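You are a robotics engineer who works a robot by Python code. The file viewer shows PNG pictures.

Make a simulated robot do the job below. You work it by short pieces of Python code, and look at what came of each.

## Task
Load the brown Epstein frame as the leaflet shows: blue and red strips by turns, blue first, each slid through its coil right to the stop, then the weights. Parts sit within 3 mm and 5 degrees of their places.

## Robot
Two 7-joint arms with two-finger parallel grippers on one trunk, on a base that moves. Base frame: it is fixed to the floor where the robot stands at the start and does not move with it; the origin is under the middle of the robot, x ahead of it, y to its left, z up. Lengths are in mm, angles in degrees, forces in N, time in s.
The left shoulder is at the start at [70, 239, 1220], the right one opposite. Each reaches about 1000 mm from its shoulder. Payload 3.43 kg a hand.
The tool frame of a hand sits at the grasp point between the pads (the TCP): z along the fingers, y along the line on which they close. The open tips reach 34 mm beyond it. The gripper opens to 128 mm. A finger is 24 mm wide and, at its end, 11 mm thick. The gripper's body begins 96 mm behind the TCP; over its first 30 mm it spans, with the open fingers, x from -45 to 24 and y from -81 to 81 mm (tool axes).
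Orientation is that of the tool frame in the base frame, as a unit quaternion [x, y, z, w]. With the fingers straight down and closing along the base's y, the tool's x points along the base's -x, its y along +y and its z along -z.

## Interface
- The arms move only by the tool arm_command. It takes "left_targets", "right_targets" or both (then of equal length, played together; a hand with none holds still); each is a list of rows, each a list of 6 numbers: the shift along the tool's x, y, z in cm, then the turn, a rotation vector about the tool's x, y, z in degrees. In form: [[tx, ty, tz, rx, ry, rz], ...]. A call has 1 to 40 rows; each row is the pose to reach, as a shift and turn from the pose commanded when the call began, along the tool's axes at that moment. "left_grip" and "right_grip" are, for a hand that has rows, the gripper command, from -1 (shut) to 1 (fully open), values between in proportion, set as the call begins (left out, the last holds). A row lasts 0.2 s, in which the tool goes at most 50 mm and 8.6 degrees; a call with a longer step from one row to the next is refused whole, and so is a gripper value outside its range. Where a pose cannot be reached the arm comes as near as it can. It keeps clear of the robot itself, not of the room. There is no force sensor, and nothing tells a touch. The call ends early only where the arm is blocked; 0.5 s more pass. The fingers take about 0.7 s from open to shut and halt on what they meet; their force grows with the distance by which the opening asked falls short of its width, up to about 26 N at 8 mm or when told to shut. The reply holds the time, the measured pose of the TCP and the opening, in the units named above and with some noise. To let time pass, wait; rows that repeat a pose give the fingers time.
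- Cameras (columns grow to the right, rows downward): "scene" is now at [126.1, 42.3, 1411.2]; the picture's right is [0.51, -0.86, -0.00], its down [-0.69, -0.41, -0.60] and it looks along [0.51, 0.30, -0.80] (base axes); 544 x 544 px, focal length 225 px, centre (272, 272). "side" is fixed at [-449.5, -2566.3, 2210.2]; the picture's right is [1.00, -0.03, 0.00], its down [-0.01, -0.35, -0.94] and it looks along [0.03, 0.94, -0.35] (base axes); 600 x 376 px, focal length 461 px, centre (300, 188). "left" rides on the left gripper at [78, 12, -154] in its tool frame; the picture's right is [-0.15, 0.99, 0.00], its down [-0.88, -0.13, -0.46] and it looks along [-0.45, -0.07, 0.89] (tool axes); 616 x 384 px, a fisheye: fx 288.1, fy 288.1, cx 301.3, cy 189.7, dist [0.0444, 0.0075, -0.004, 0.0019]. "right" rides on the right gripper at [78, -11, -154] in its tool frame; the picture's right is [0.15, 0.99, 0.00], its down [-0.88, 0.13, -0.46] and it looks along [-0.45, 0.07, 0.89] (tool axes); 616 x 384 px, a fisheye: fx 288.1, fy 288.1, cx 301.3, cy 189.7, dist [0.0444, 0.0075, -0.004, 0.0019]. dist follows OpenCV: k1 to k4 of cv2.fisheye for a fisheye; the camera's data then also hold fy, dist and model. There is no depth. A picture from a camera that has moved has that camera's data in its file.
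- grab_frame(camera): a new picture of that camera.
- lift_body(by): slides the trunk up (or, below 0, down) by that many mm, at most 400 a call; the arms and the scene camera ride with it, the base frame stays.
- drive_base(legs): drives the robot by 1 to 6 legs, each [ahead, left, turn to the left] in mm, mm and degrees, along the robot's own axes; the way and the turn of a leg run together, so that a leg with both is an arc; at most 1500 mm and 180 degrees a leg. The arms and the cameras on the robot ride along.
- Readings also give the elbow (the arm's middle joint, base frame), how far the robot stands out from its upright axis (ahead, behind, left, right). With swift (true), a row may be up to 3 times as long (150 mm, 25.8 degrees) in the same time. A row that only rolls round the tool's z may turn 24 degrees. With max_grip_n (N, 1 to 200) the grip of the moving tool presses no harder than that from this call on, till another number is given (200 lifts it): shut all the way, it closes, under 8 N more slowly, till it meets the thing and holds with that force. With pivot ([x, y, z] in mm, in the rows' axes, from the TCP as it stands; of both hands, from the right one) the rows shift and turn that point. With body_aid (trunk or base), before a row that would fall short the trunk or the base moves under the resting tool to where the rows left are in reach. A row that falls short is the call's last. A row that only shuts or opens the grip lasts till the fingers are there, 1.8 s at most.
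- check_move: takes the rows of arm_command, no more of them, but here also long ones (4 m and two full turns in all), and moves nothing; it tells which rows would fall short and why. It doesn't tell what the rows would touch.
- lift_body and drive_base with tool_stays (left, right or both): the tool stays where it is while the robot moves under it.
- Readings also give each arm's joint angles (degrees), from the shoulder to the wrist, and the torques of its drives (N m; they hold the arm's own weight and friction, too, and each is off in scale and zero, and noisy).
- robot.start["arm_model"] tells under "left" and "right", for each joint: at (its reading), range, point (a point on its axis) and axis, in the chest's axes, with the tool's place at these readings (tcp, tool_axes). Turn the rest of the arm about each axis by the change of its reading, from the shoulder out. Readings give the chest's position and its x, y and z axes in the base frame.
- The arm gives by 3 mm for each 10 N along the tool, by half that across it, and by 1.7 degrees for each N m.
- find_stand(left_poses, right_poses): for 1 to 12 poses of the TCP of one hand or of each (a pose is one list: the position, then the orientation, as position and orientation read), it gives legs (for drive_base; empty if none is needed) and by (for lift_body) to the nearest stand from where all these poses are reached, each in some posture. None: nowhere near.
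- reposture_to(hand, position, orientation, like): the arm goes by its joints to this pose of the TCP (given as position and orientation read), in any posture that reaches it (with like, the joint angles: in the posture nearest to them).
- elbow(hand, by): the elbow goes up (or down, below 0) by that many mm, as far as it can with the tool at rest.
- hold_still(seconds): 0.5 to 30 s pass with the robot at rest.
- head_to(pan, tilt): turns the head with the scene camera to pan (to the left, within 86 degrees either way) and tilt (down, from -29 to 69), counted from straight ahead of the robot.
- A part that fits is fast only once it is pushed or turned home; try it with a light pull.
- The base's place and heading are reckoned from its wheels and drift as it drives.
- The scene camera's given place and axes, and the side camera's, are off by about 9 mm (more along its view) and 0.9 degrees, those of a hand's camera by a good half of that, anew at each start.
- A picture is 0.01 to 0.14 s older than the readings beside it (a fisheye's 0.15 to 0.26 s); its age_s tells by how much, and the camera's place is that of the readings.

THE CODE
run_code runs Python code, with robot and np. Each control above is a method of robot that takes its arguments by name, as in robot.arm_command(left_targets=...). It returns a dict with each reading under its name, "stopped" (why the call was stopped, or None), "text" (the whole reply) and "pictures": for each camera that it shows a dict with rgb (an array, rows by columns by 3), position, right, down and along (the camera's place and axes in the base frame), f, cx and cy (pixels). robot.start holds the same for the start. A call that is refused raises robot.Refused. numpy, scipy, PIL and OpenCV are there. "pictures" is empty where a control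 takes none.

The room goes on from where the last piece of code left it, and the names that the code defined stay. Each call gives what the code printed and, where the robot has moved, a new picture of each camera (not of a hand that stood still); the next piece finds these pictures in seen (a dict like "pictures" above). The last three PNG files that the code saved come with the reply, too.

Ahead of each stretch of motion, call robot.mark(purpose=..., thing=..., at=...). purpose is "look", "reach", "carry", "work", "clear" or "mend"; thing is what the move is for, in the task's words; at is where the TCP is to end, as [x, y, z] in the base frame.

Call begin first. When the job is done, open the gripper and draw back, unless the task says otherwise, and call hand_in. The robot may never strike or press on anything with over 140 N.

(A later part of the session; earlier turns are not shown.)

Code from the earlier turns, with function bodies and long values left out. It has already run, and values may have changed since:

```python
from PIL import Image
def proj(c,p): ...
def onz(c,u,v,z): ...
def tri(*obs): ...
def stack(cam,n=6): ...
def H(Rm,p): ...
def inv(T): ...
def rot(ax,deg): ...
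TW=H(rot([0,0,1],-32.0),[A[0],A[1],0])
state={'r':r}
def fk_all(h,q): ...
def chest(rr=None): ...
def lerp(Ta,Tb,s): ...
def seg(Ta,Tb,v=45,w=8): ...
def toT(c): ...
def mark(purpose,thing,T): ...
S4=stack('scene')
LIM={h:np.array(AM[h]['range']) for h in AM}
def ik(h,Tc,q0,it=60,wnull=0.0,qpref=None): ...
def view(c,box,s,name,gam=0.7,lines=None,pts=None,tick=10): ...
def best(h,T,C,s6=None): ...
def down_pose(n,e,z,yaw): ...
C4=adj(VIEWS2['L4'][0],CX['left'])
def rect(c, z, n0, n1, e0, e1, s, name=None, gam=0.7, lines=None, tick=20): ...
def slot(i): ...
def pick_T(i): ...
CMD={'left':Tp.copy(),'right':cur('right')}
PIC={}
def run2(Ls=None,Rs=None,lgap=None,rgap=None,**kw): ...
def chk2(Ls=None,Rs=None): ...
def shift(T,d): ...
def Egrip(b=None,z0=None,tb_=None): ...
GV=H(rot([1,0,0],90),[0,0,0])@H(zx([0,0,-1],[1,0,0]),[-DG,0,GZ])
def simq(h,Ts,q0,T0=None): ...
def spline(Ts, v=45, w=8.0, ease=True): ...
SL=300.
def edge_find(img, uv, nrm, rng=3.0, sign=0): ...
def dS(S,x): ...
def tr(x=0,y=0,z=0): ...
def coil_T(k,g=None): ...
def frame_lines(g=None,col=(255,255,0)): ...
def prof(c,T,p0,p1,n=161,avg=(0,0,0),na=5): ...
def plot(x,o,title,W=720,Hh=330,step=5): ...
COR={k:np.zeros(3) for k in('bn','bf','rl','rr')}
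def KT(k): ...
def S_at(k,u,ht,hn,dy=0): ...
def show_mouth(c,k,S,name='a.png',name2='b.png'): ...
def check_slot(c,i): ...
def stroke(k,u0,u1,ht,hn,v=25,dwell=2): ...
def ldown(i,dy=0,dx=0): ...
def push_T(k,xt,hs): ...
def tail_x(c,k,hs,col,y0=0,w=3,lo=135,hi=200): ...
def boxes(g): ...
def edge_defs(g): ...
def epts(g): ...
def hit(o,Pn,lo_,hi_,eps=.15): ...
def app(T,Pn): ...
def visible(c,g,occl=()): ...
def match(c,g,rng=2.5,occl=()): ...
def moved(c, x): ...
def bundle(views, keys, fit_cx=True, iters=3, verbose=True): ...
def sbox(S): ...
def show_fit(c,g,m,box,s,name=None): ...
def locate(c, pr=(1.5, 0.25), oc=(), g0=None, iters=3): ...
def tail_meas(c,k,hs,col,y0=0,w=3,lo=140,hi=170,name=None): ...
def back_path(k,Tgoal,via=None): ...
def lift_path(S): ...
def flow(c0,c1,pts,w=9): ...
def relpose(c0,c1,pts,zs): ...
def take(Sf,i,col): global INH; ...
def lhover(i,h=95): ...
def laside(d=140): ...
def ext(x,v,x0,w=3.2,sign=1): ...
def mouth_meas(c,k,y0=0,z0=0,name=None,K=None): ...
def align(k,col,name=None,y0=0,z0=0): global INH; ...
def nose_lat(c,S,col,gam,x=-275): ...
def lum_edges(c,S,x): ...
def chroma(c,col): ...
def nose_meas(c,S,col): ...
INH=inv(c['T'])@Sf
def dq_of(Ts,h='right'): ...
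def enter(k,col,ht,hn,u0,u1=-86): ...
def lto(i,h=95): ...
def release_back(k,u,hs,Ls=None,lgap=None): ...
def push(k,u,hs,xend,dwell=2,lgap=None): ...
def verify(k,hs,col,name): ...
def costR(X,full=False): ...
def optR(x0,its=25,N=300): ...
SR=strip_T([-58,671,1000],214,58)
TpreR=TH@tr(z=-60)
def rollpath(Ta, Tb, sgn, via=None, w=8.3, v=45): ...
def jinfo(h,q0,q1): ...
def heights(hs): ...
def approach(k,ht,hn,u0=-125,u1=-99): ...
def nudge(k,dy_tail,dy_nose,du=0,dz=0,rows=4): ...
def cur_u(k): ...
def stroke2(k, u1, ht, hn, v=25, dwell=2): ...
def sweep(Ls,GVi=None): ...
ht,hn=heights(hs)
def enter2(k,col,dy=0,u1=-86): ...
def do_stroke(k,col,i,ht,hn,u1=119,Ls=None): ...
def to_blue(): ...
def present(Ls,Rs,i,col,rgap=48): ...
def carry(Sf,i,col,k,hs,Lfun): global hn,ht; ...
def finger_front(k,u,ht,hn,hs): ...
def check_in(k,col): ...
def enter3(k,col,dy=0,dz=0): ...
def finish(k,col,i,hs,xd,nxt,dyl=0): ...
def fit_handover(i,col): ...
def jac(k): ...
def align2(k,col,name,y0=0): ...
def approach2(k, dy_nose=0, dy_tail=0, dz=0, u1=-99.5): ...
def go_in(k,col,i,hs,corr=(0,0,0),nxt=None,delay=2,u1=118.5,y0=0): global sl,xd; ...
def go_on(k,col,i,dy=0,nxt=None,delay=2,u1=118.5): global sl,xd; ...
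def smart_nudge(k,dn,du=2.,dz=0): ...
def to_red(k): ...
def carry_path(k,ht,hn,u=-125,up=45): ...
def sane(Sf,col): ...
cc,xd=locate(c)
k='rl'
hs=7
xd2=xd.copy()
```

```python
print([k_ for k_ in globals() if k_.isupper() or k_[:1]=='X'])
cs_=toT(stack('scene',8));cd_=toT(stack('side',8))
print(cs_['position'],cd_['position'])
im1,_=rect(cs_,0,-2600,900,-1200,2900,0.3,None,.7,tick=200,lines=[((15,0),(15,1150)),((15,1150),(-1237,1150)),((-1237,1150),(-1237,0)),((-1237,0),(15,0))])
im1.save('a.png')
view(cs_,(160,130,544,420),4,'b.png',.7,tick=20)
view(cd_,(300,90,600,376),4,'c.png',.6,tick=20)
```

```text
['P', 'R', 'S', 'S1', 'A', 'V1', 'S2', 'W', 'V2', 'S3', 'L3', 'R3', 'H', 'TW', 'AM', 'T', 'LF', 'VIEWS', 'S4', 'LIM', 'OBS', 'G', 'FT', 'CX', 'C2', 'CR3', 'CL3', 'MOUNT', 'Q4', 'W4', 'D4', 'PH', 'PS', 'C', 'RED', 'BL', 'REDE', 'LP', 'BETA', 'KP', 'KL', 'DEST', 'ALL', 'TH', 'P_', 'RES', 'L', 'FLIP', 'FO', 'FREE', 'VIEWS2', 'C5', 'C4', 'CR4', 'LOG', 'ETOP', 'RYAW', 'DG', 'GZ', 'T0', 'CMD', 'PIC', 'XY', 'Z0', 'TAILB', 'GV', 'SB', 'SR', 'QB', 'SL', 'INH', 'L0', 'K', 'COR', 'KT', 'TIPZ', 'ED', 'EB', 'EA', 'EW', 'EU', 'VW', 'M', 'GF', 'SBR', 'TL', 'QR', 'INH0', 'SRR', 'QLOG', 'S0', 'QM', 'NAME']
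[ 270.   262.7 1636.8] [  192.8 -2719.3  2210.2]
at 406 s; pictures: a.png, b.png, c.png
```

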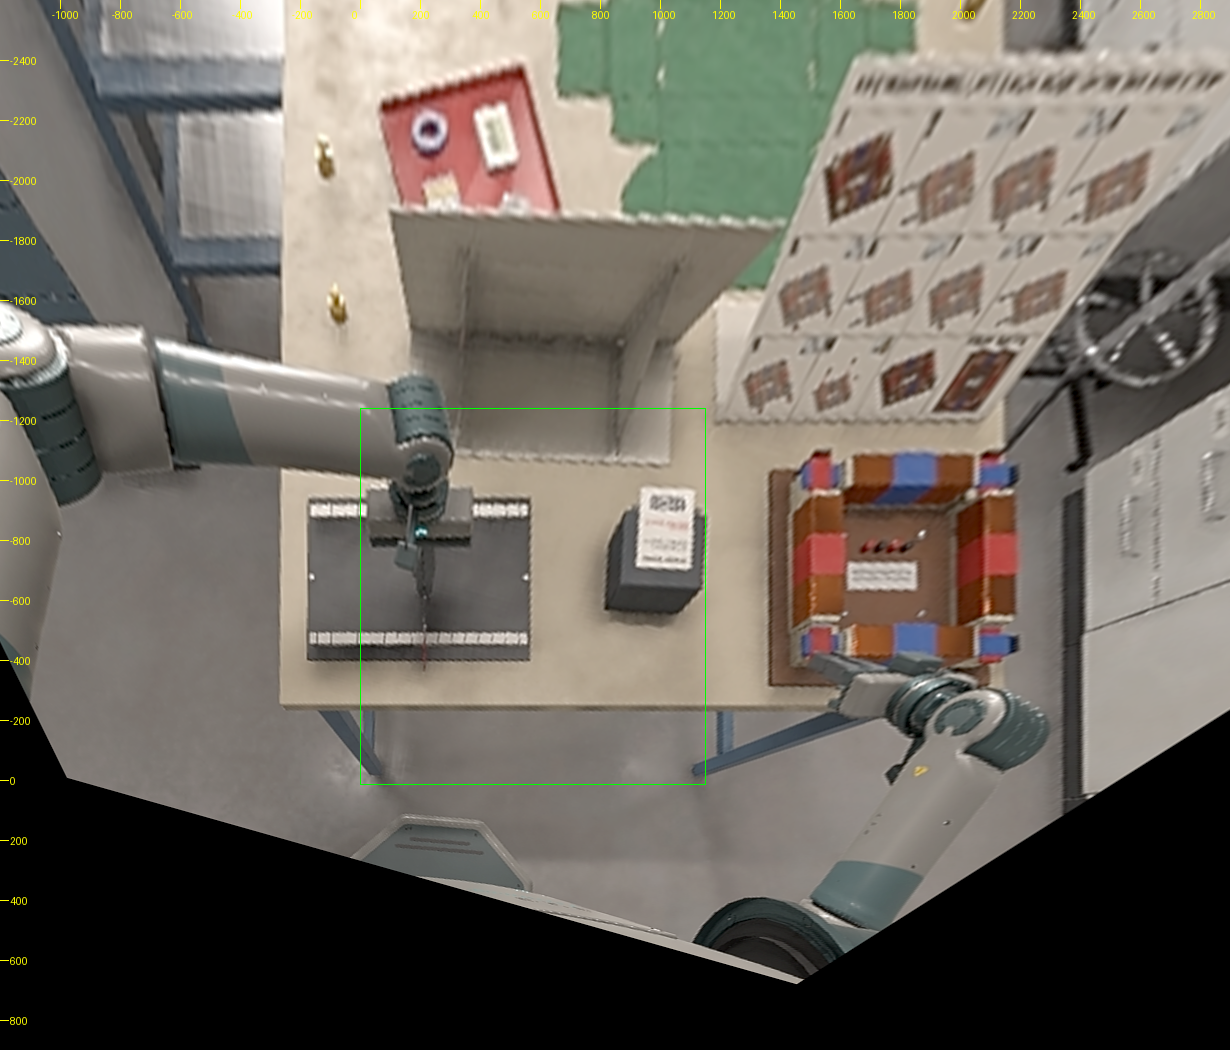

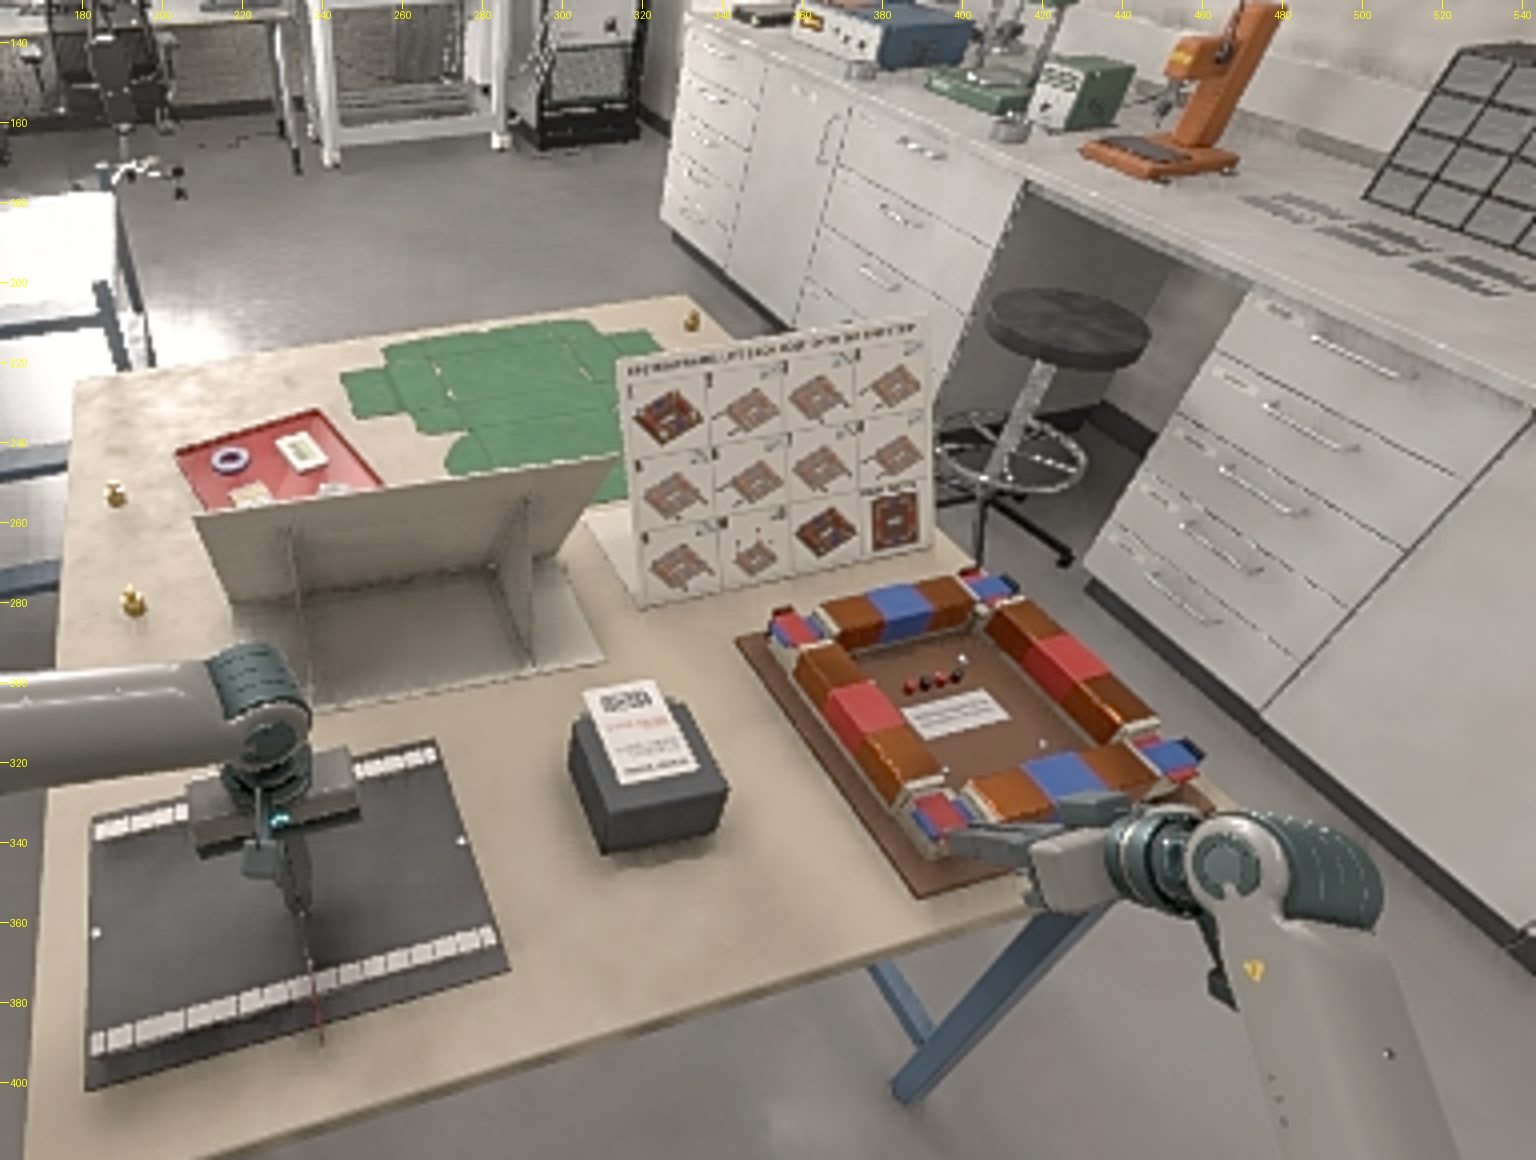

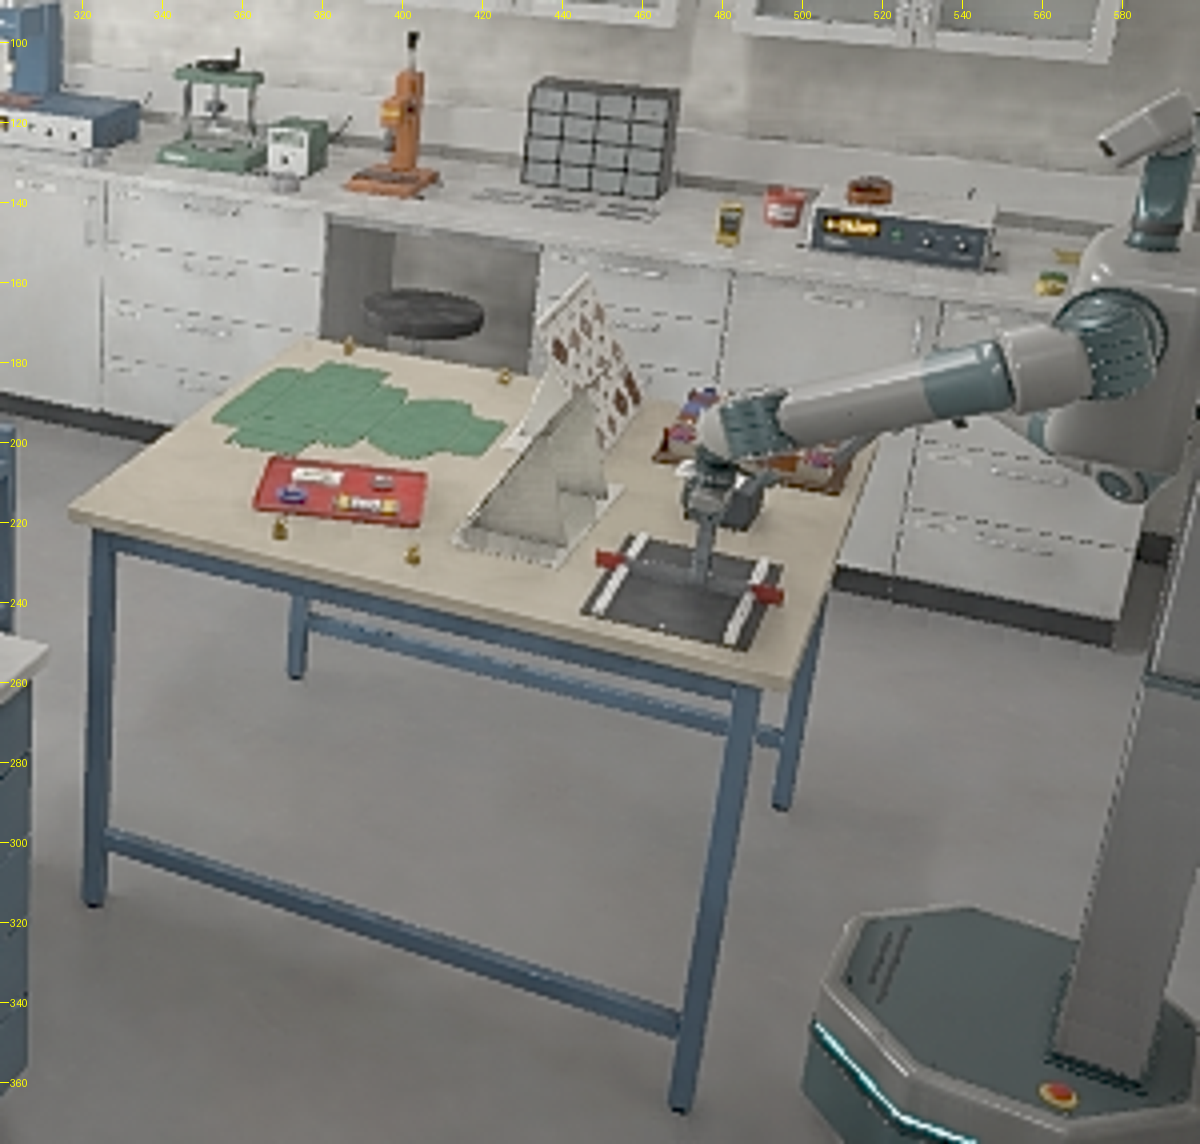

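```python
print(S4 if 'S4' in globals() else None, type(C4))
ws=[((192.5,282),(402.5,229.5)),((188,254.5),(369.3,223)),((332.3,211.5),(386.5,177.5))]
for a,b in ws:print(onz(cs_,*a,870),onz(cd_,*b,870),tri((cs_,*a),(cd_,*b)))
print(onz(cd_,425.5,185,870))
# reference: table corners in both
for p in([15,0,863.5],[-1237,0,863.5],[-1237,1150,863.5],[15,1150,863.5]):print(p,proj(cs_,np.array(p,float)),proj(cd_,np.array(p,float)))
print(onz(cd_,317,216.5,863.5),onz(cd_,375,174.3,863.5),onz(cd_,497,260,863.5),onz(cs_,178,224,863.5),onz(cs_,331,203,863.5))
```

```text
{'position': array([1448.1,  197.2, 1547.1]), 'right': array([0.7, 0.7, 0. ]), 'down': array([ 0.5, -0.5, -0.7]), 'along': array([-0.5,  0.5, -0.7]), 'f': 224.9, 'cx': 272.0, 'cy': 272.0, 'age_s': 0.026, 'rgb': array([[[ 57,  44,  38],
        [113,  86,  75],
        [117,  80,  66],
        ...,
        [170, 162, 154],
        [170, 162, 155],
        [168, 160, 153]],

       [[153, 147, 143],
        [113,  92,  83],
        [113,  81,  68],
        ...,
        [169, 162, 154],
        [169, 162, 154],
        [169, 161, 154]],

       [[ 94,  91,  87],
        [110,  96,  89],
        [111,  87,  76],
        ...,
        [169, 162, 154],
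        [168, 161, 153],
        [169, 162, 154]],

       ...,

       [[108, 102,  97],
        [107, 101,  97],
        [107, 101,  97],
        ...,
        [145, 137, 128],
        [145, 137, 128],
        [145, 138, 128]],

       [[108, 102,  97],
        [108, 102,  97],
        [107, 102,  97],
        ...,
        [146, 138, 128],
        [146, 138, 128],
        [145, 138, 128]],

       [[110, 104,  99],
        [109, 103,  98],
        [109, 103,  98],
        ...,
        [148, 140, 130],
        [149, 141, 130],
        [147, 139, 129]]], shape=(544, 544, 3), dtype=uint8)} <class 'dict'>
[-582.4  102.6  870. ] [-616.4   41.2  870. ] (array([-628.1,   95.9,  838. ]), [6.8, 6.8])
[-814.3   82.8  870. ] [-847.8   26.2  870. ] (array([-863.9,   76. ,  841.2]), [5.2, 5.2])
[-1056.2  1091.    870. ] [-1079.6   996.5   870. ] (array([-1129. ,  1136.8,   823.3]), [4.0, 4.0])
[-727.1  978.2  870. ]
[15, 0, 863.5] [160.3 430.9] [502.5 256.1]
[-1237, 0, 863.5] [175.3 220.9] [317.7 213.8]
[-1237, 1150, 863.5] [328.3 200.9] [376.1 170.7]
[15, 1150, 863.5] [472.8 335.1] [523.6 195.4]
[-1218.8   -45.1   863.5] [-1206.9  1046.3   863.5] [ -6.3 -66.9 863.5] [-1189.     18.5   863.5] [-1197.4  1153.3   863.5]
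at 406 s; pictures: none, as the robot has not moved
```

```python
def chest_down(ahead,left,z,dyaw=0,C=None):
    C=chest() if C is None else C;hd=np.degrees(np.arctan2(C[1,0],C[0,0]));p=C[:3,3]+C[:3,0]*ahead+C[:3,1]*left
    return down_pose(p[0],p[1],z,hd-180+dyaw)
TLt=chest_down(430,230,1060)
print(TLt,pick_T(9))
print(simq('left',spline([SR@GV,TLt]),[48,-2,-83,84,9,-45,137]))
mark('reach','tail of red strip 9',SR@Egrip())
Rs=back_path('rl',TpreR);Ls=lift_path(SR);print(len(Rs),len(Ls),simq('right',Rs,state['r']['right_joint angles']))
sw=sweep(Ls);print(sw[:,-2:].T)
Sf=present(Ls,Rs,9,'r');Image.open('a.png').save('c.png')
assert sane(Sf,'r')
```

```text
[[   1.    -0.1    0.   -40. ]
 [  -0.1   -1.     0.    45.7]
 [   0.     0.    -1.  1060. ]
 [   0.     0.     0.     1. ]] [[   1.    -0.     0.  -161.4]
 [  -0.    -1.     0.   234.2]
 [   0.     0.    -1.   910. ]
 [   0.     0.     0.     1. ]]
(array([  84.,   50., -108.,  131.,   72.,  -76.,   83.]), 13, np.float64(0.0), array([  -3., -277., 1388.]))
10 11 (array([  8.,  39.,  18.,  93., -94., 102., 154.]), 11, np.float64(0.0), array([ 319.,  762., 1110.]))
[[889. 929. 944. 961. 969. 969. 972. 976. 981. 988. 992.]
 [  0.   0.   0.   0.   0.   0.   0. 980. 984. 989. 992.]]
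left t=409.3 stopped None at [-152.8  576.7 1016.4] err [-0.3 -1.9  1.5] [-0.02, -0.01, 0.05] read-cam [-1.9  0.7  1.4] gap 0.2 q [47, -2, -80, 84, 10, -46, 134]
right t=409.3 stopped None at [ -47.1  720.7 1052.7] err [-1.   1.9 -0.1] [-0.12, -0.21, -0.31] read-cam [ 1.1 -0.4 -1.1] gap 48.1 q [6, 42, 16, 94, -91, 98, 155]
strip fit [0.51, -0.28, -0.25, 0.19, -0.02] rms 0.12 tail [ 0.5 -0.3 -0.3] nose [ 0.5 -1.3 -0.3] str 47
strip fit [0.1, 0.01, 0.06, 0.0, -0.01] rms 0.12 tail [0.1 0.  0.1] nose [ 0.1 -0.   0. ] str 47
from nominal [ 0.6 -0.3 -0.2] [-0.   0.1  0.2]
at 409 s; pictures: scene, right, left, side, a.png, c.png
```

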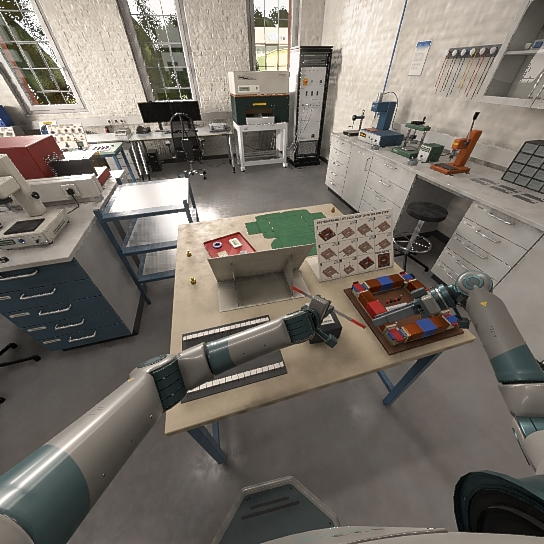

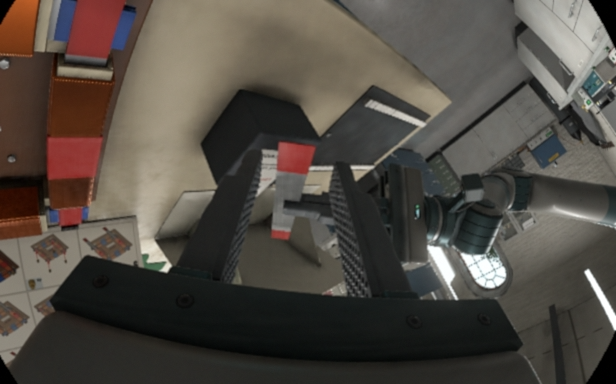

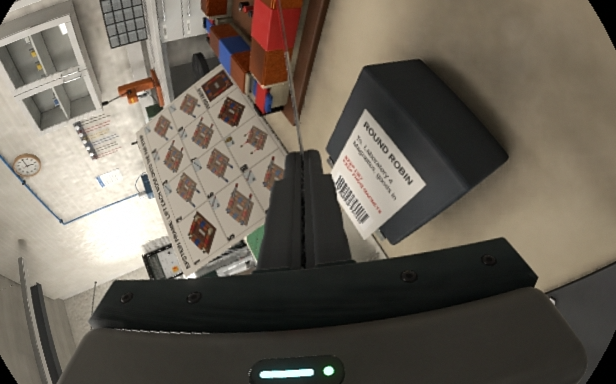

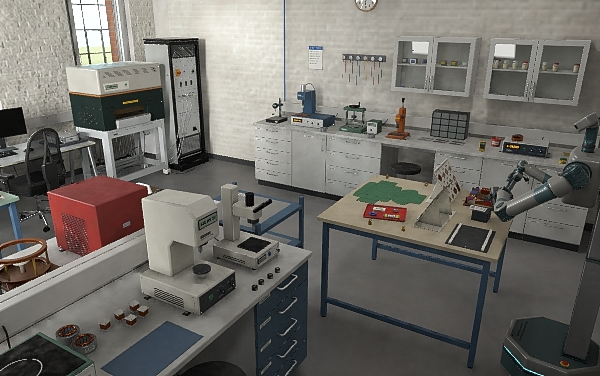

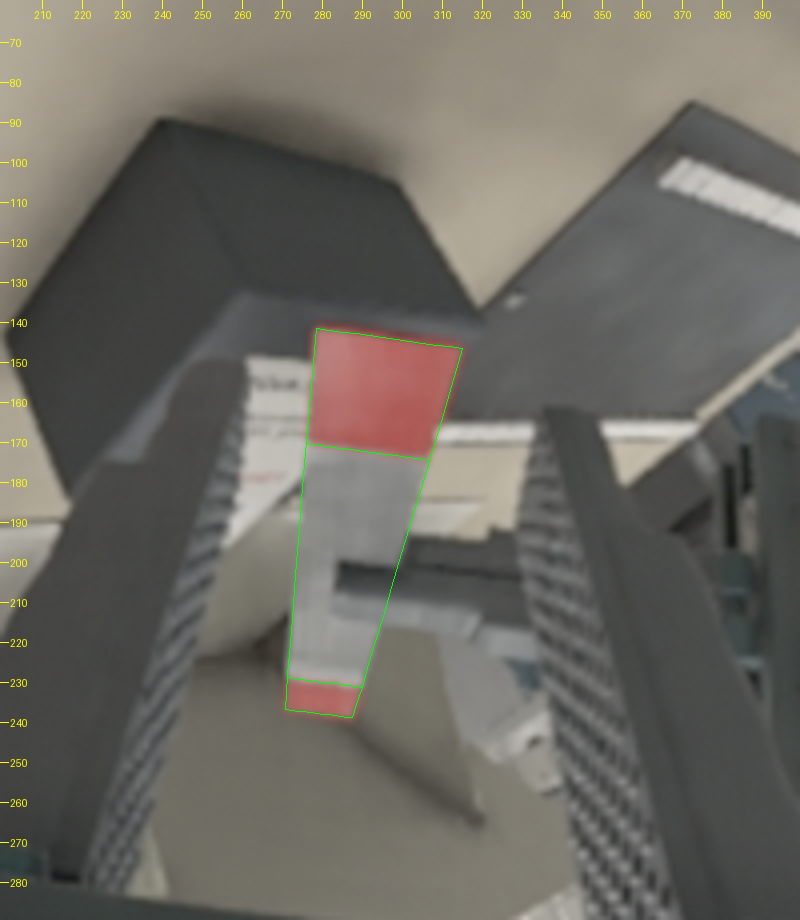

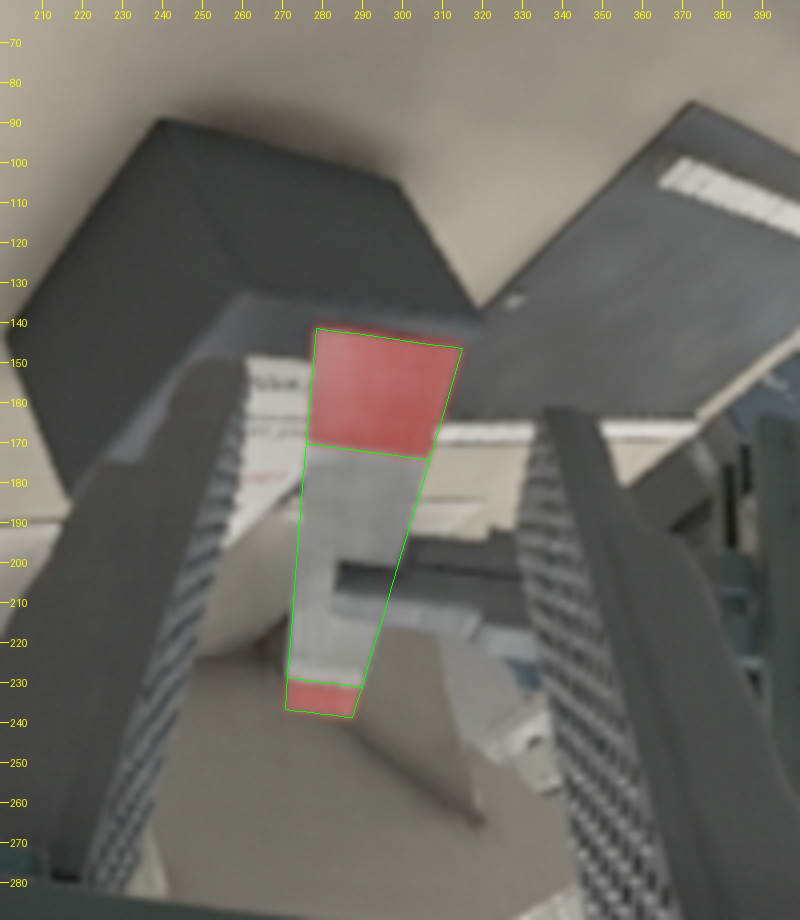

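```python
TLt=chest_down(450,220,1030)
_cp=carry_path
def carry_path(k,ht,hn,u=-125,up=45):
    Rs=_cp(k,ht,hn,u,up);return Rs+[Rs[-1]]*2
k='rr';hs=7;COR[k][2]=0.4;print(COR[k])
dy,dz=carry(Sf@tr(z=.4),9,'r',k,hs,lambda:[CMD['left']]+spline([CMD['left'],TLt]));print(dy,dz)
print(finger_front(k,118,ht,hn,hs))
```

```text
[0.2 3.1 0.4]
right t=410.4 stopped None at [ -67.8  678.8 1014.7] err [-2.1  1.1  0.3] [-0.29, -0.06, -0.4] read-cam [ 1.4 -1.3 -0.2] gap 48.1 q [7, 38, 10, 94, -95, 94, 154]
right t=411.5 stopped None at [ -67.8  677.8 1014.8] err [-2.1  0.1  0.5] [0.02, -0.15, -0.35] read-cam [ 1.2 -0.8  0.7] gap 29.2 q [7, 39, 10, 94, -95, 94, 155]
left t=412.2 stopped None at [-152.7  576.2 1016. ] err [-0.2 -2.4  1.1] [-0.03, -0.01, 0.1] read-cam [-1.8  0.7  1.4] gap 12.1 q [47, -2, -80, 84, 10, -46, 134]
strip fit [-0.12, -0.18, -0.11, -0.35, 0.19] rms 0.13 tail [-0.1 -0.2 -0.1] nose [-0.1  1.6  0.9] str 41
[[ -71.  687.  990. -319.  518.  989.]
 [ -15.  750.  984. -278.  606.  976.]
 [  48.  812.  982. -229.  696.  969.]
 [ 111.  874.  980. -176.  786.  966.]
 [ 174.  936.  978. -121.  878.  965.]
 [ 237.  997.  976.  -62.  970.  968.]
 [ 300. 1059.  974.    0. 1062.  973.]
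 [ 281. 1065.  919.  -19. 1070.  919.]
 [ 261. 1065.  919.  -39. 1070.  919.]
 [ 257. 1065.  919.  -43. 1071.  919.]
 [ 257. 1065.  919.  -43. 1071.  919.]]
left t=416.7 stopped None at [ -62.4   58.9 1029.6] err [-1.2 -0.6 -0.4] [0.04, -0.27, -0.03] read-cam [-0.3  1.   0.6] gap 12.1 q [80, 47, -106, 125, 70, -75, 81]
right t=416.7 stopped None at [ 255.5 1065.9  934.1] err [-1.6  0.4 -0.2] [-0.04, -0.14, 0.1] read-cam [ 1.5 -1.7  2.5] gap 29.2 q [-29, 39, 61, 71, -102, 74, 112]
strip fit [-0.22, 0.01, -0.13, 0.16, -0.0] rms 0.24 tail [-0.2  0.  -0.1] nose [-0.2 -0.8 -0.1] str 28
nose centre 0.08 width 28.8
mouth rr valleys -23.6 23.7 centre 0.05 roof peak 14.9 valley 18.8
nose in coil frame [124.8  -0.8  11.4] -> off centre -0.82, underside height 11.40
0.010764637040172644 -0.5463948383499897
finger front below the stack top 152.3, lowest -8.1
at 417 s; pictures: scene, right, left, side, a.png
```

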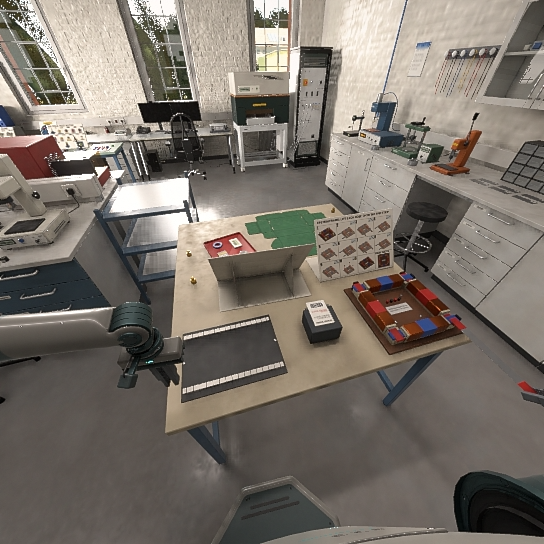

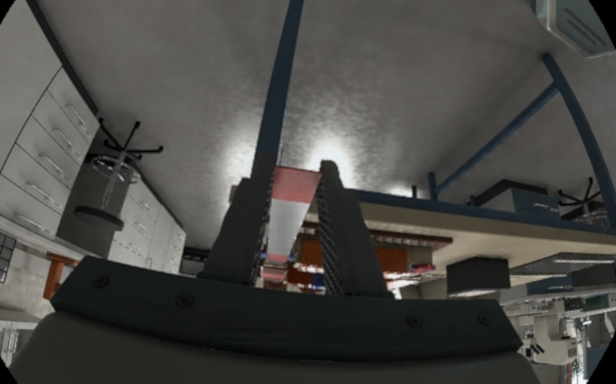

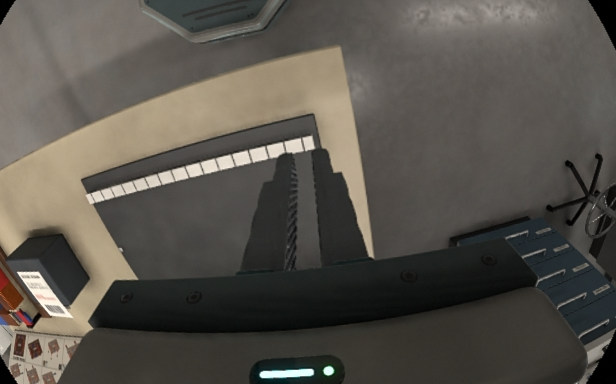

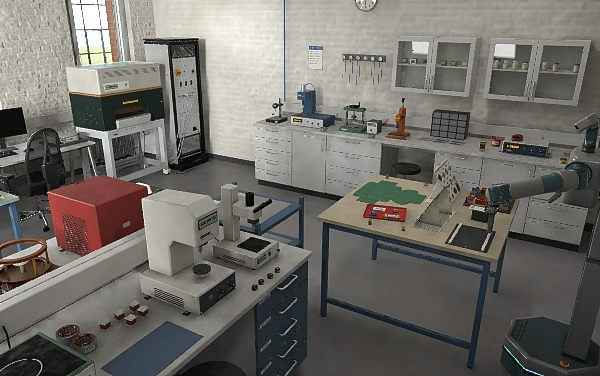

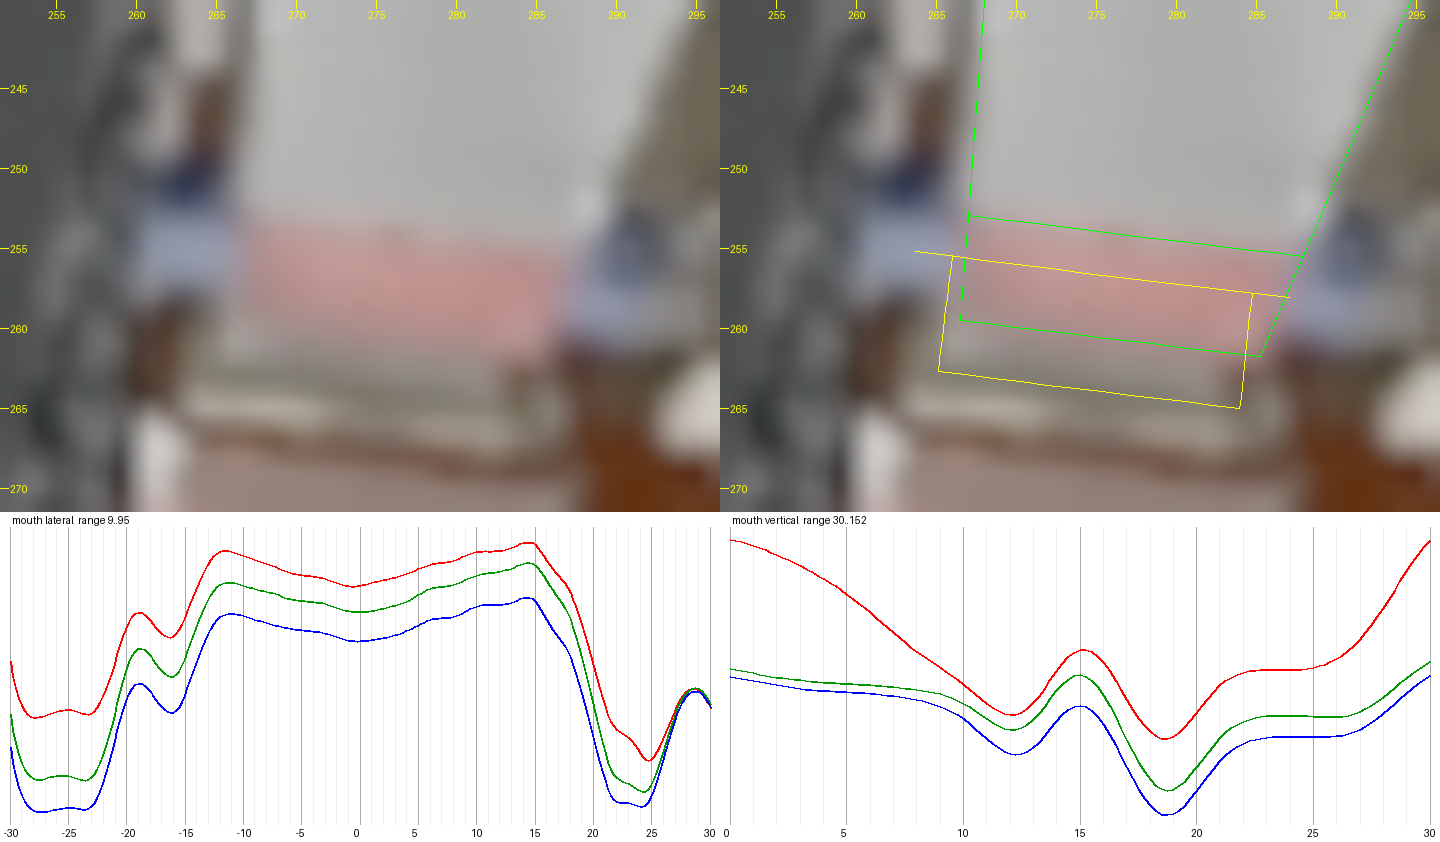

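```python
def approach2(k,dy_nose=0,dy_tail=0,dz=0,u1=-99.5):
    K=KT(k);u0=cur_u(k);S=CMD['right']@INH;Rs=[]
    for u,f in((u0+4,.2),(u0+14,.7),(u1-3,1),(u1,1),(u1,1),(u1,1),(u1,1),(u1,1)):
        S2=shift(S,K[:3,1]*dy_tail*f-K[:3,0]*(u-u0)+K[:3,2]*dz*f)@H(rot([0,0,1],-np.degrees((dy_nose-dy_tail)*f/SL)),[0,0,0]);Rs.append(S2@inv(INH))
    run2(Rs=Rs)
print(go_in(k,'r',9,hs,(.5,.1,-1.8),u1=119))
```

```text
right t=418.4 stopped None at [ 230.6 1066.4  932.1] err [-1.2  0.4 -0.4] [0.06, -0.16, 0.15] read-cam [ 1.3 -0.5  1.2] gap 29.2 q [-27, 40, 58, 71, -103, 73, 114]
strip fit [-0.39, -0.02, -0.19, -0.01, 0.03] rms 0.28 tail [-0.4 -0.  -0.2] nose [-0.4  0.  -0. ] str 29
nose centre -0.02 width 29.6
mouth rr valleys -22.6 22.7 centre 0.02 roof peak 14.9 valley 18.2
nose in coil frame [99.1 -0.3  9.5] -> off centre -0.31, underside height 9.84
off -0.31 height 9.84
right t=419.5 stopped None at [ 218.1 1067.2  931.9] err [-0.6  1.  -0.5] [-0.05, -0.23, 0.16] read-cam [ 1.6 -0.4 -0. ] gap 29.2 q [-26, 40, 57, 71, -103, 72, 115]
strip fit [-0.09, 0.01, -0.11, 0.0, 0.1] rms 0.37 tail [-0.1  0.  -0.1] nose [-0.1 -0.   0.4] str 27
mouth rr valleys -23.4 21.8 centre -0.80 roof peak 16.1 valley 19.4
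slip -0.1 lag 0.2 [-2.71, 19.6, 8.2, 8.76, 0.48, -0.77, -0.18]
right t=422.3 stopped None at [  14.2 1069.4  933.5] err [ 0.4 -0.3  0.5] [0.0, -0.14, 0.21] read-cam [ 1.  -0.9 -0.9] gap 29.2 q [1, 46, 34, 61, -114, 67, 125]
strip fit [0.44, 0.02, -0.01, -0.03, 0.21] rms 0.19 tail [ 0.4  0.  -0. ] nose [0.4 0.2 1.1] str 25
slip [ 0.4  0.  -0. ]
locate 101 med 0.24 [-1.6, -4.12, -0.78, 0.23, 0.17, 0.12]
real tail [180.   -1.    9.7] nose [-120.    -1.5   11.6] [8.76, 23.16, 6.77, 8.98, 0.49, -0.68, -0.28]
True
at 422 s; pictures: scene, right, side, b.png, a.png
```

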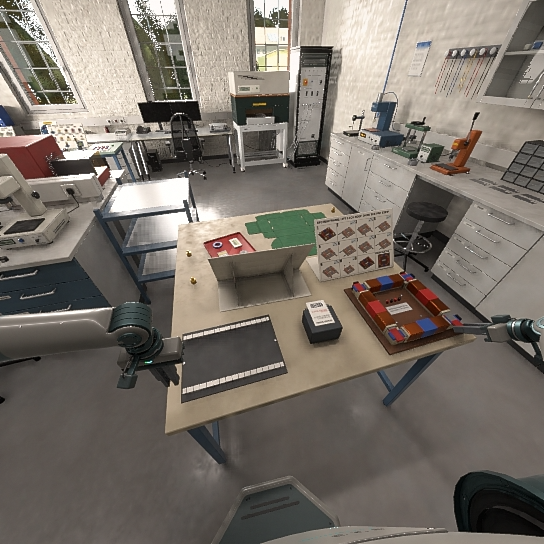

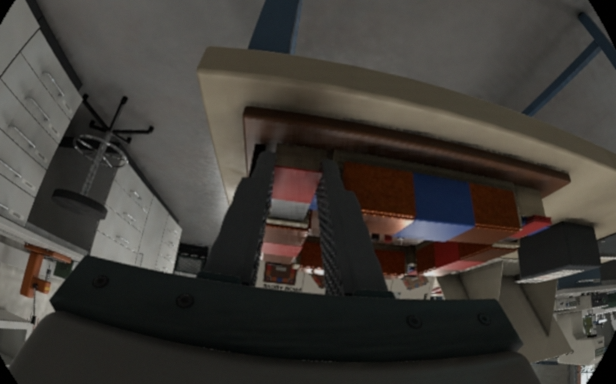

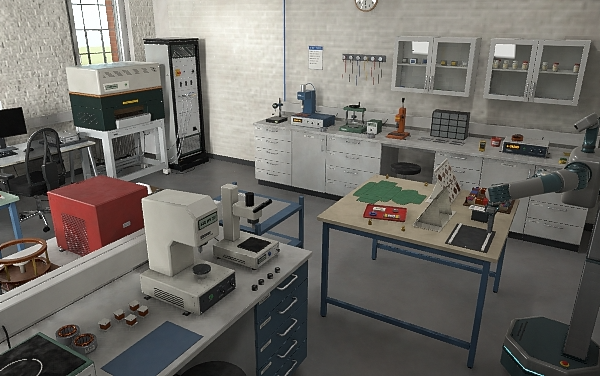

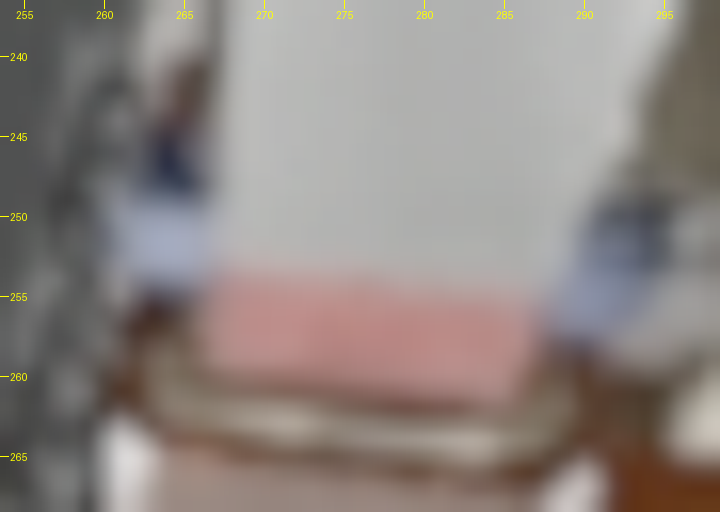

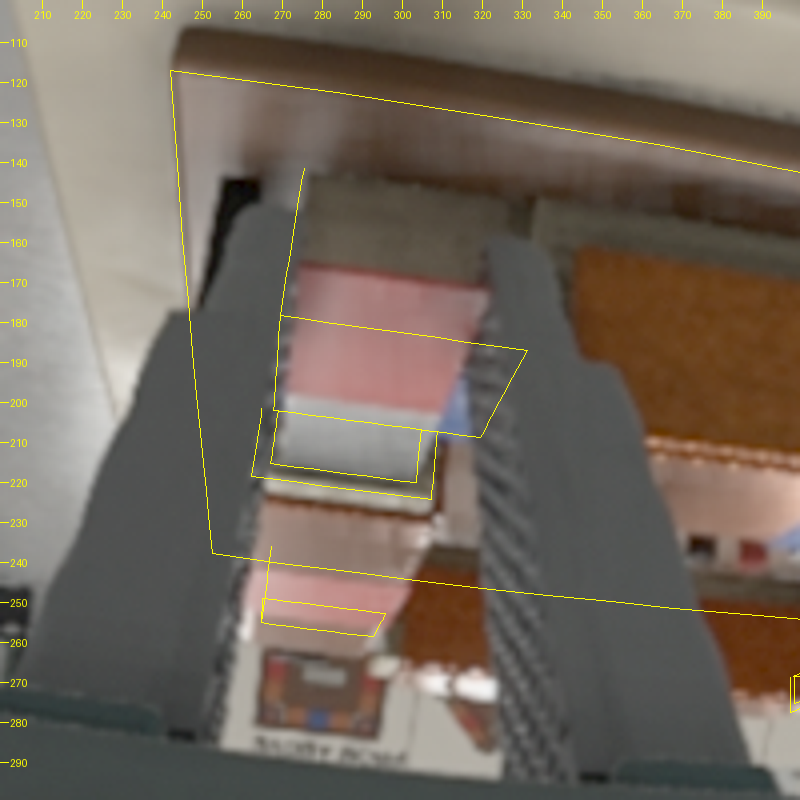

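```python
xd2=xd.copy();xd2[0]=-0.7
xe=finish(k,'r',9,hs,xd2,None)
```

```text
COR x 0.32793370786057946 u 119.17151987794855
right t=423.9 stopped None at [  39.9 1067.7  941.7] err [-1.8 -1.4  1.3] [-0.07, 0.11, -0.32] read-cam [ 0.8 -0.   0.3] gap 40.8 q [-4, 46, 38, 65, -112, 68, 126]
right t=426.1 stopped None at [   0.8 1069.1  941. ] err [ 1.  -0.7  0.5] [-0.15, -0.16, -0.27] read-cam [-0.2  0.2  0.4] gap 12.0 q [3, 46, 33, 60, -115, 67, 127]
left gap 12.1
locate 127 med 0.32 [0.23, -2.89, 0.49, 0.06, 0.17, -0.36]
TAIL rr 159.0 torques [9.74, 21.71, 5.68, 8.55, 0.32, -1.03, -0.14]
at 426 s; pictures: scene, right, side, b.png, a.png
```

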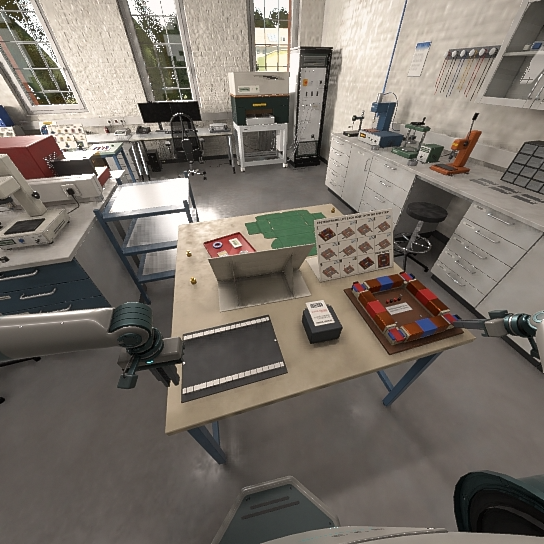

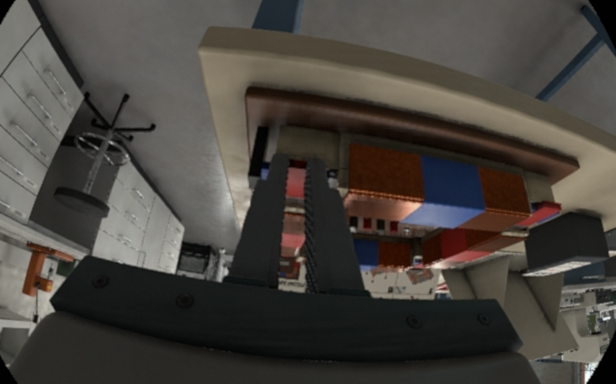

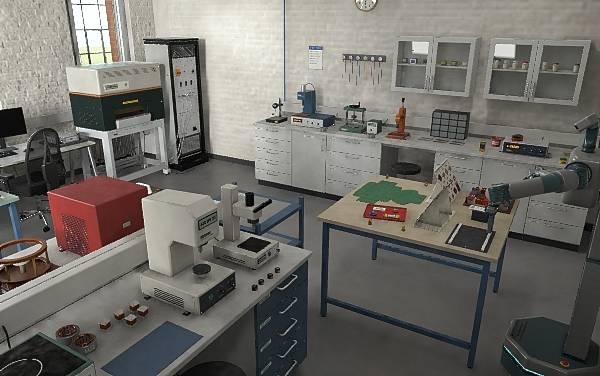

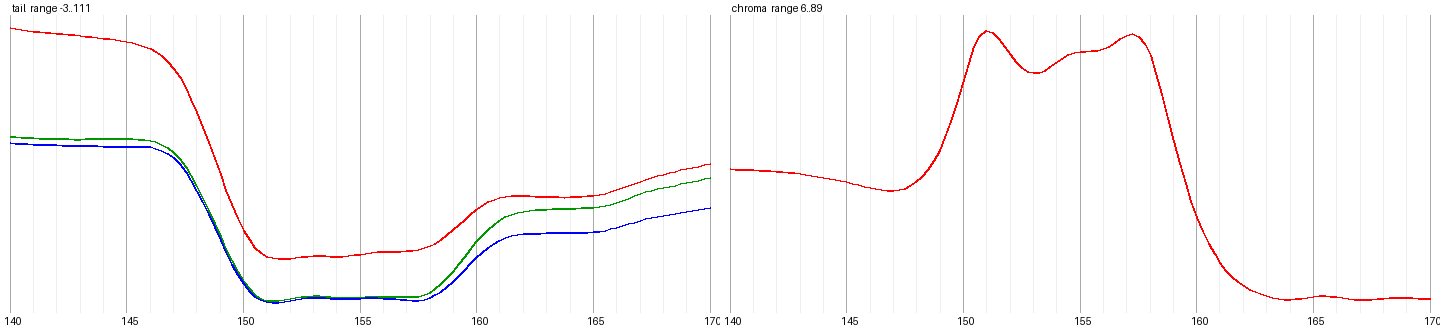

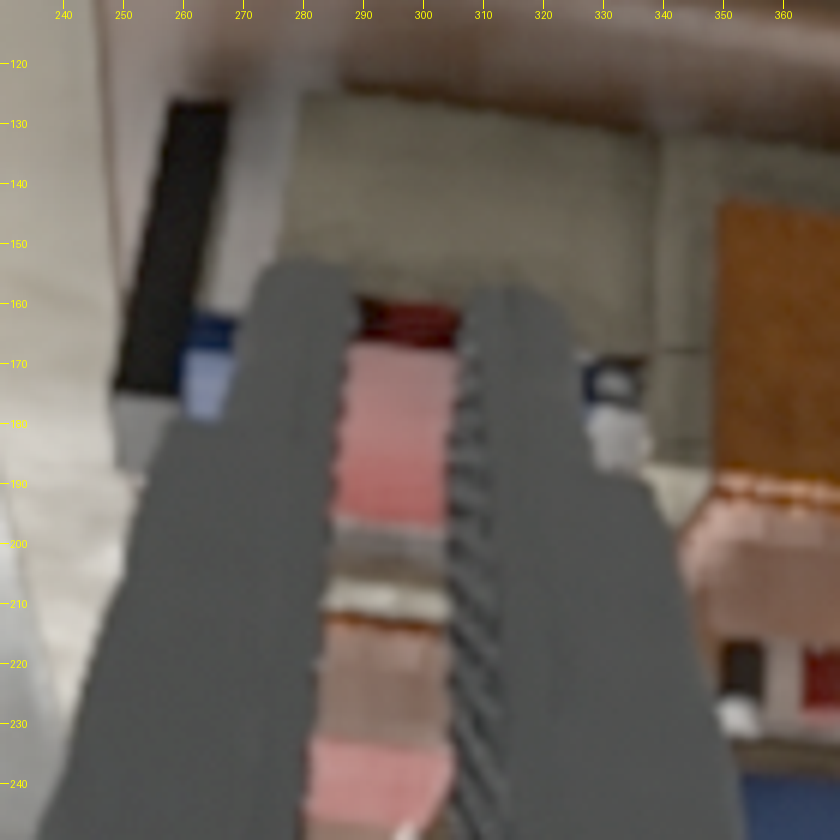

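```python
def Cst(n,e,hd,z=1428): return H(rot([0,0,1],hd),[n,e,z])
def simq2(h,Ts,q0,C):
    q=np.array(q0,float);mm=99;Tp_=C@fk_all(h,q)[0];me=0;els=[]
    for T in Ts:
        for Ti in seg(Tp_,T,20,4):
            q,e,pts=ik(h,inv(C)@Ti,q);mm=min(mm,np.minimum(q-LIM[h][:,0],LIM[h][:,1]-q).min());me=max(me,e[0]);els.append(C[:3,:3]@pts[3]+C[:3,3])
        Tp_=T
    return q.round(),round(mm),round(me,1),els[-1].round(),round(min(e[2] for e in els))
print(LIM['right'].T,LIM['left'].T)
C=chest();T0=CMD['right'];K=KT('rr')
for dyaw in(0,20,40,60):
    TRt=chest_down(450,-220,1030,dyaw)
    Rs=spline([T0,shift(T0,K[:3,0]*22+[0,0,12]),shift(lerp(T0,TRt,.2),[50,0,70]),TRt])
    print(dyaw,len(Rs),simq2('right',Rs,state['r']['right_joint angles'],C),best('right',TRt,C))
```

```text
[[ -66.  -23. -147.    2. -164. -115. -172.]
 [ 170.  147.  147.  144.  164.  115.  172.]] [[ -66.  -23. -147.    2. -164. -115. -172.]
 [ 170.  147.  147.  144.  164.  115.  172.]]
0 15 (array([   2.,    2.,    8.,  126., -164.,  115.,  172.]), 0, np.float64(73.6), array([ 322.,  505., 1004.]), 1004) (np.float64(18.995442176348917), array([  94.7,   42.2, -126.4,  125. ,   72.3,  -61.2,   86.3]), array([  61. ,  776.7, 1437.1]))
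20 15 (array([   5.,   11.,   -6.,  126., -164.,  115.,  172.]), 0, np.float64(65.1), array([ 309.,  561., 1013.]), 1013) (np.float64(18.995442176348917), array([  94.7,   42.2, -126.4,  125. ,   72.3,  -61.2,   66.3]), array([  61. ,  776.7, 1437.1]))
40 15 (array([  14.,   27.,  -19.,  124., -143.,  115.,  172.]), 0, np.float64(45.9), array([ 263.,  672., 1061.]), 1061) (np.float64(18.995442176348917), array([  94.7,   42.2, -126.4,  125. ,   72.3,  -61.2,   46.3]), array([  61. ,  776.7, 1437.1]))
60 15 (array([  26.,   35.,  -36.,  124., -129.,  115.,  172.]), 0, np.float64(15.1), array([ 207.,  726., 1119.]), 1110) (np.float64(18.995442176348917), array([  94.7,   42.2, -126.4,  125. ,   72.3,  -61.2,   26.3]), array([  61. ,  776.7, 1437.1]))
at 426 s; pictures: none, as the robot has not moved
```

```python
Tup=shift(T0,K[:3,0]*60+[0,-40,130])
Rup=spline([T0,shift(T0,K[:3,0]*22+[0,0,12]),Tup]);qu=simq2('right',Rup,state['r']['right_joint angles'],C)[0];print(qu)
for dyaw in(0,-45,-90,90,135,180,-135):
    TRt=chest_down(450,-220,1030,dyaw)
    m,q,el=best('right',TRt,C,s6=1)
    P=np.array([app(C,fk_all('right',qu*(1-s)+q*s)[1]) for s in np.linspace(0,1,21)])
    print(dyaw,round(m),q.round(),np.abs(q-qu).max().round(),jinfo('right',qu,q),P[:,3:,2].min().round())
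```

```text
[ -14.   48.   47.   88. -113.   80.  144.]
0 19 [  95.   42. -126.  125. -108.   61.  -94.] 238.0 dev 208 sink 0 lowest tip [-19. 496. 997.] leftmost [-127.  389. 1044.] 1148.0
-45 19 [  95.   42. -126.  125. -108.   61.  -49.] 193.0 dev 208 sink 0 lowest tip [-19. 496. 997.] leftmost [-127.  389. 1044.] 1148.0
-90 19 [  95.   42. -126.  125. -108.   61.   -4.] 173.0 dev 208 sink 0 lowest tip [-19. 496. 997.] leftmost [-127.  389. 1044.] 1148.0
90 12 [  46.   45.  -63.  125. -118.  101.  160.] 110.0 dev 111 sink 0 lowest tip [-19. 496. 997.] leftmost [-19. 496. 997.] 1147.0
135 19 [  95.   42. -126.  125. -108.   61.  131.] 173.0 dev 208 sink 0 lowest tip [-19. 496. 997.] leftmost [-127.  389. 1044.] 1148.0
180 19 [  95.   42. -126.  125. -108.   61.   86.] 173.0 dev 208 sink 0 lowest tip [-19. 496. 997.] leftmost [-127.  389. 1044.] 1148.0
-135 19 [  95.   42. -126.  125. -108.   61.   41.] 173.0 dev 208 sink 0 lowest tip [-19. 496. 997.] leftmost [-127.  389. 1044.] 1148.0
at 426 s; pictures: none, as the robot has not moved
```

```python
for dyaw in(90,105,120,135):
    TRt=chest_down(470,-200,1030,dyaw)
    Rs=spline([T0,shift(T0,K[:3,0]*22+[0,0,12]),shift(lerp(T0,TRt,.15),[50,0,80]),TRt])
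    print(dyaw,len(Rs),simq2('right',Rs,state['r']['right_joint angles'],C),chk2(None,Rs)[:300])
```

```text
90 16 (array([  35.,   34.,  -45.,  121., -126.,  115.,  151.]), 0, np.float64(0.0), array([ 162.,  720., 1141.]), 1118) every row is in reach
105 16 (array([  35.,   34.,  -45.,  121., -126.,  115.,  136.]), 0, np.float64(0.0), array([ 162.,  720., 1141.]), 1122) every row is in reach
120 17 (array([  35.,   34.,  -45.,  121., -126.,  115.,  121.]), 0, np.float64(0.0), array([ 162.,  720., 1141.]), 1127) every row is in reach
135 19 (array([  35.,   34.,  -45.,  121., -126.,  115.,  106.]), 0, np.float64(0.0), array([ 162.,  720., 1141.]), 1132) every row is in reach
at 426 s; pictures: scene, side
```

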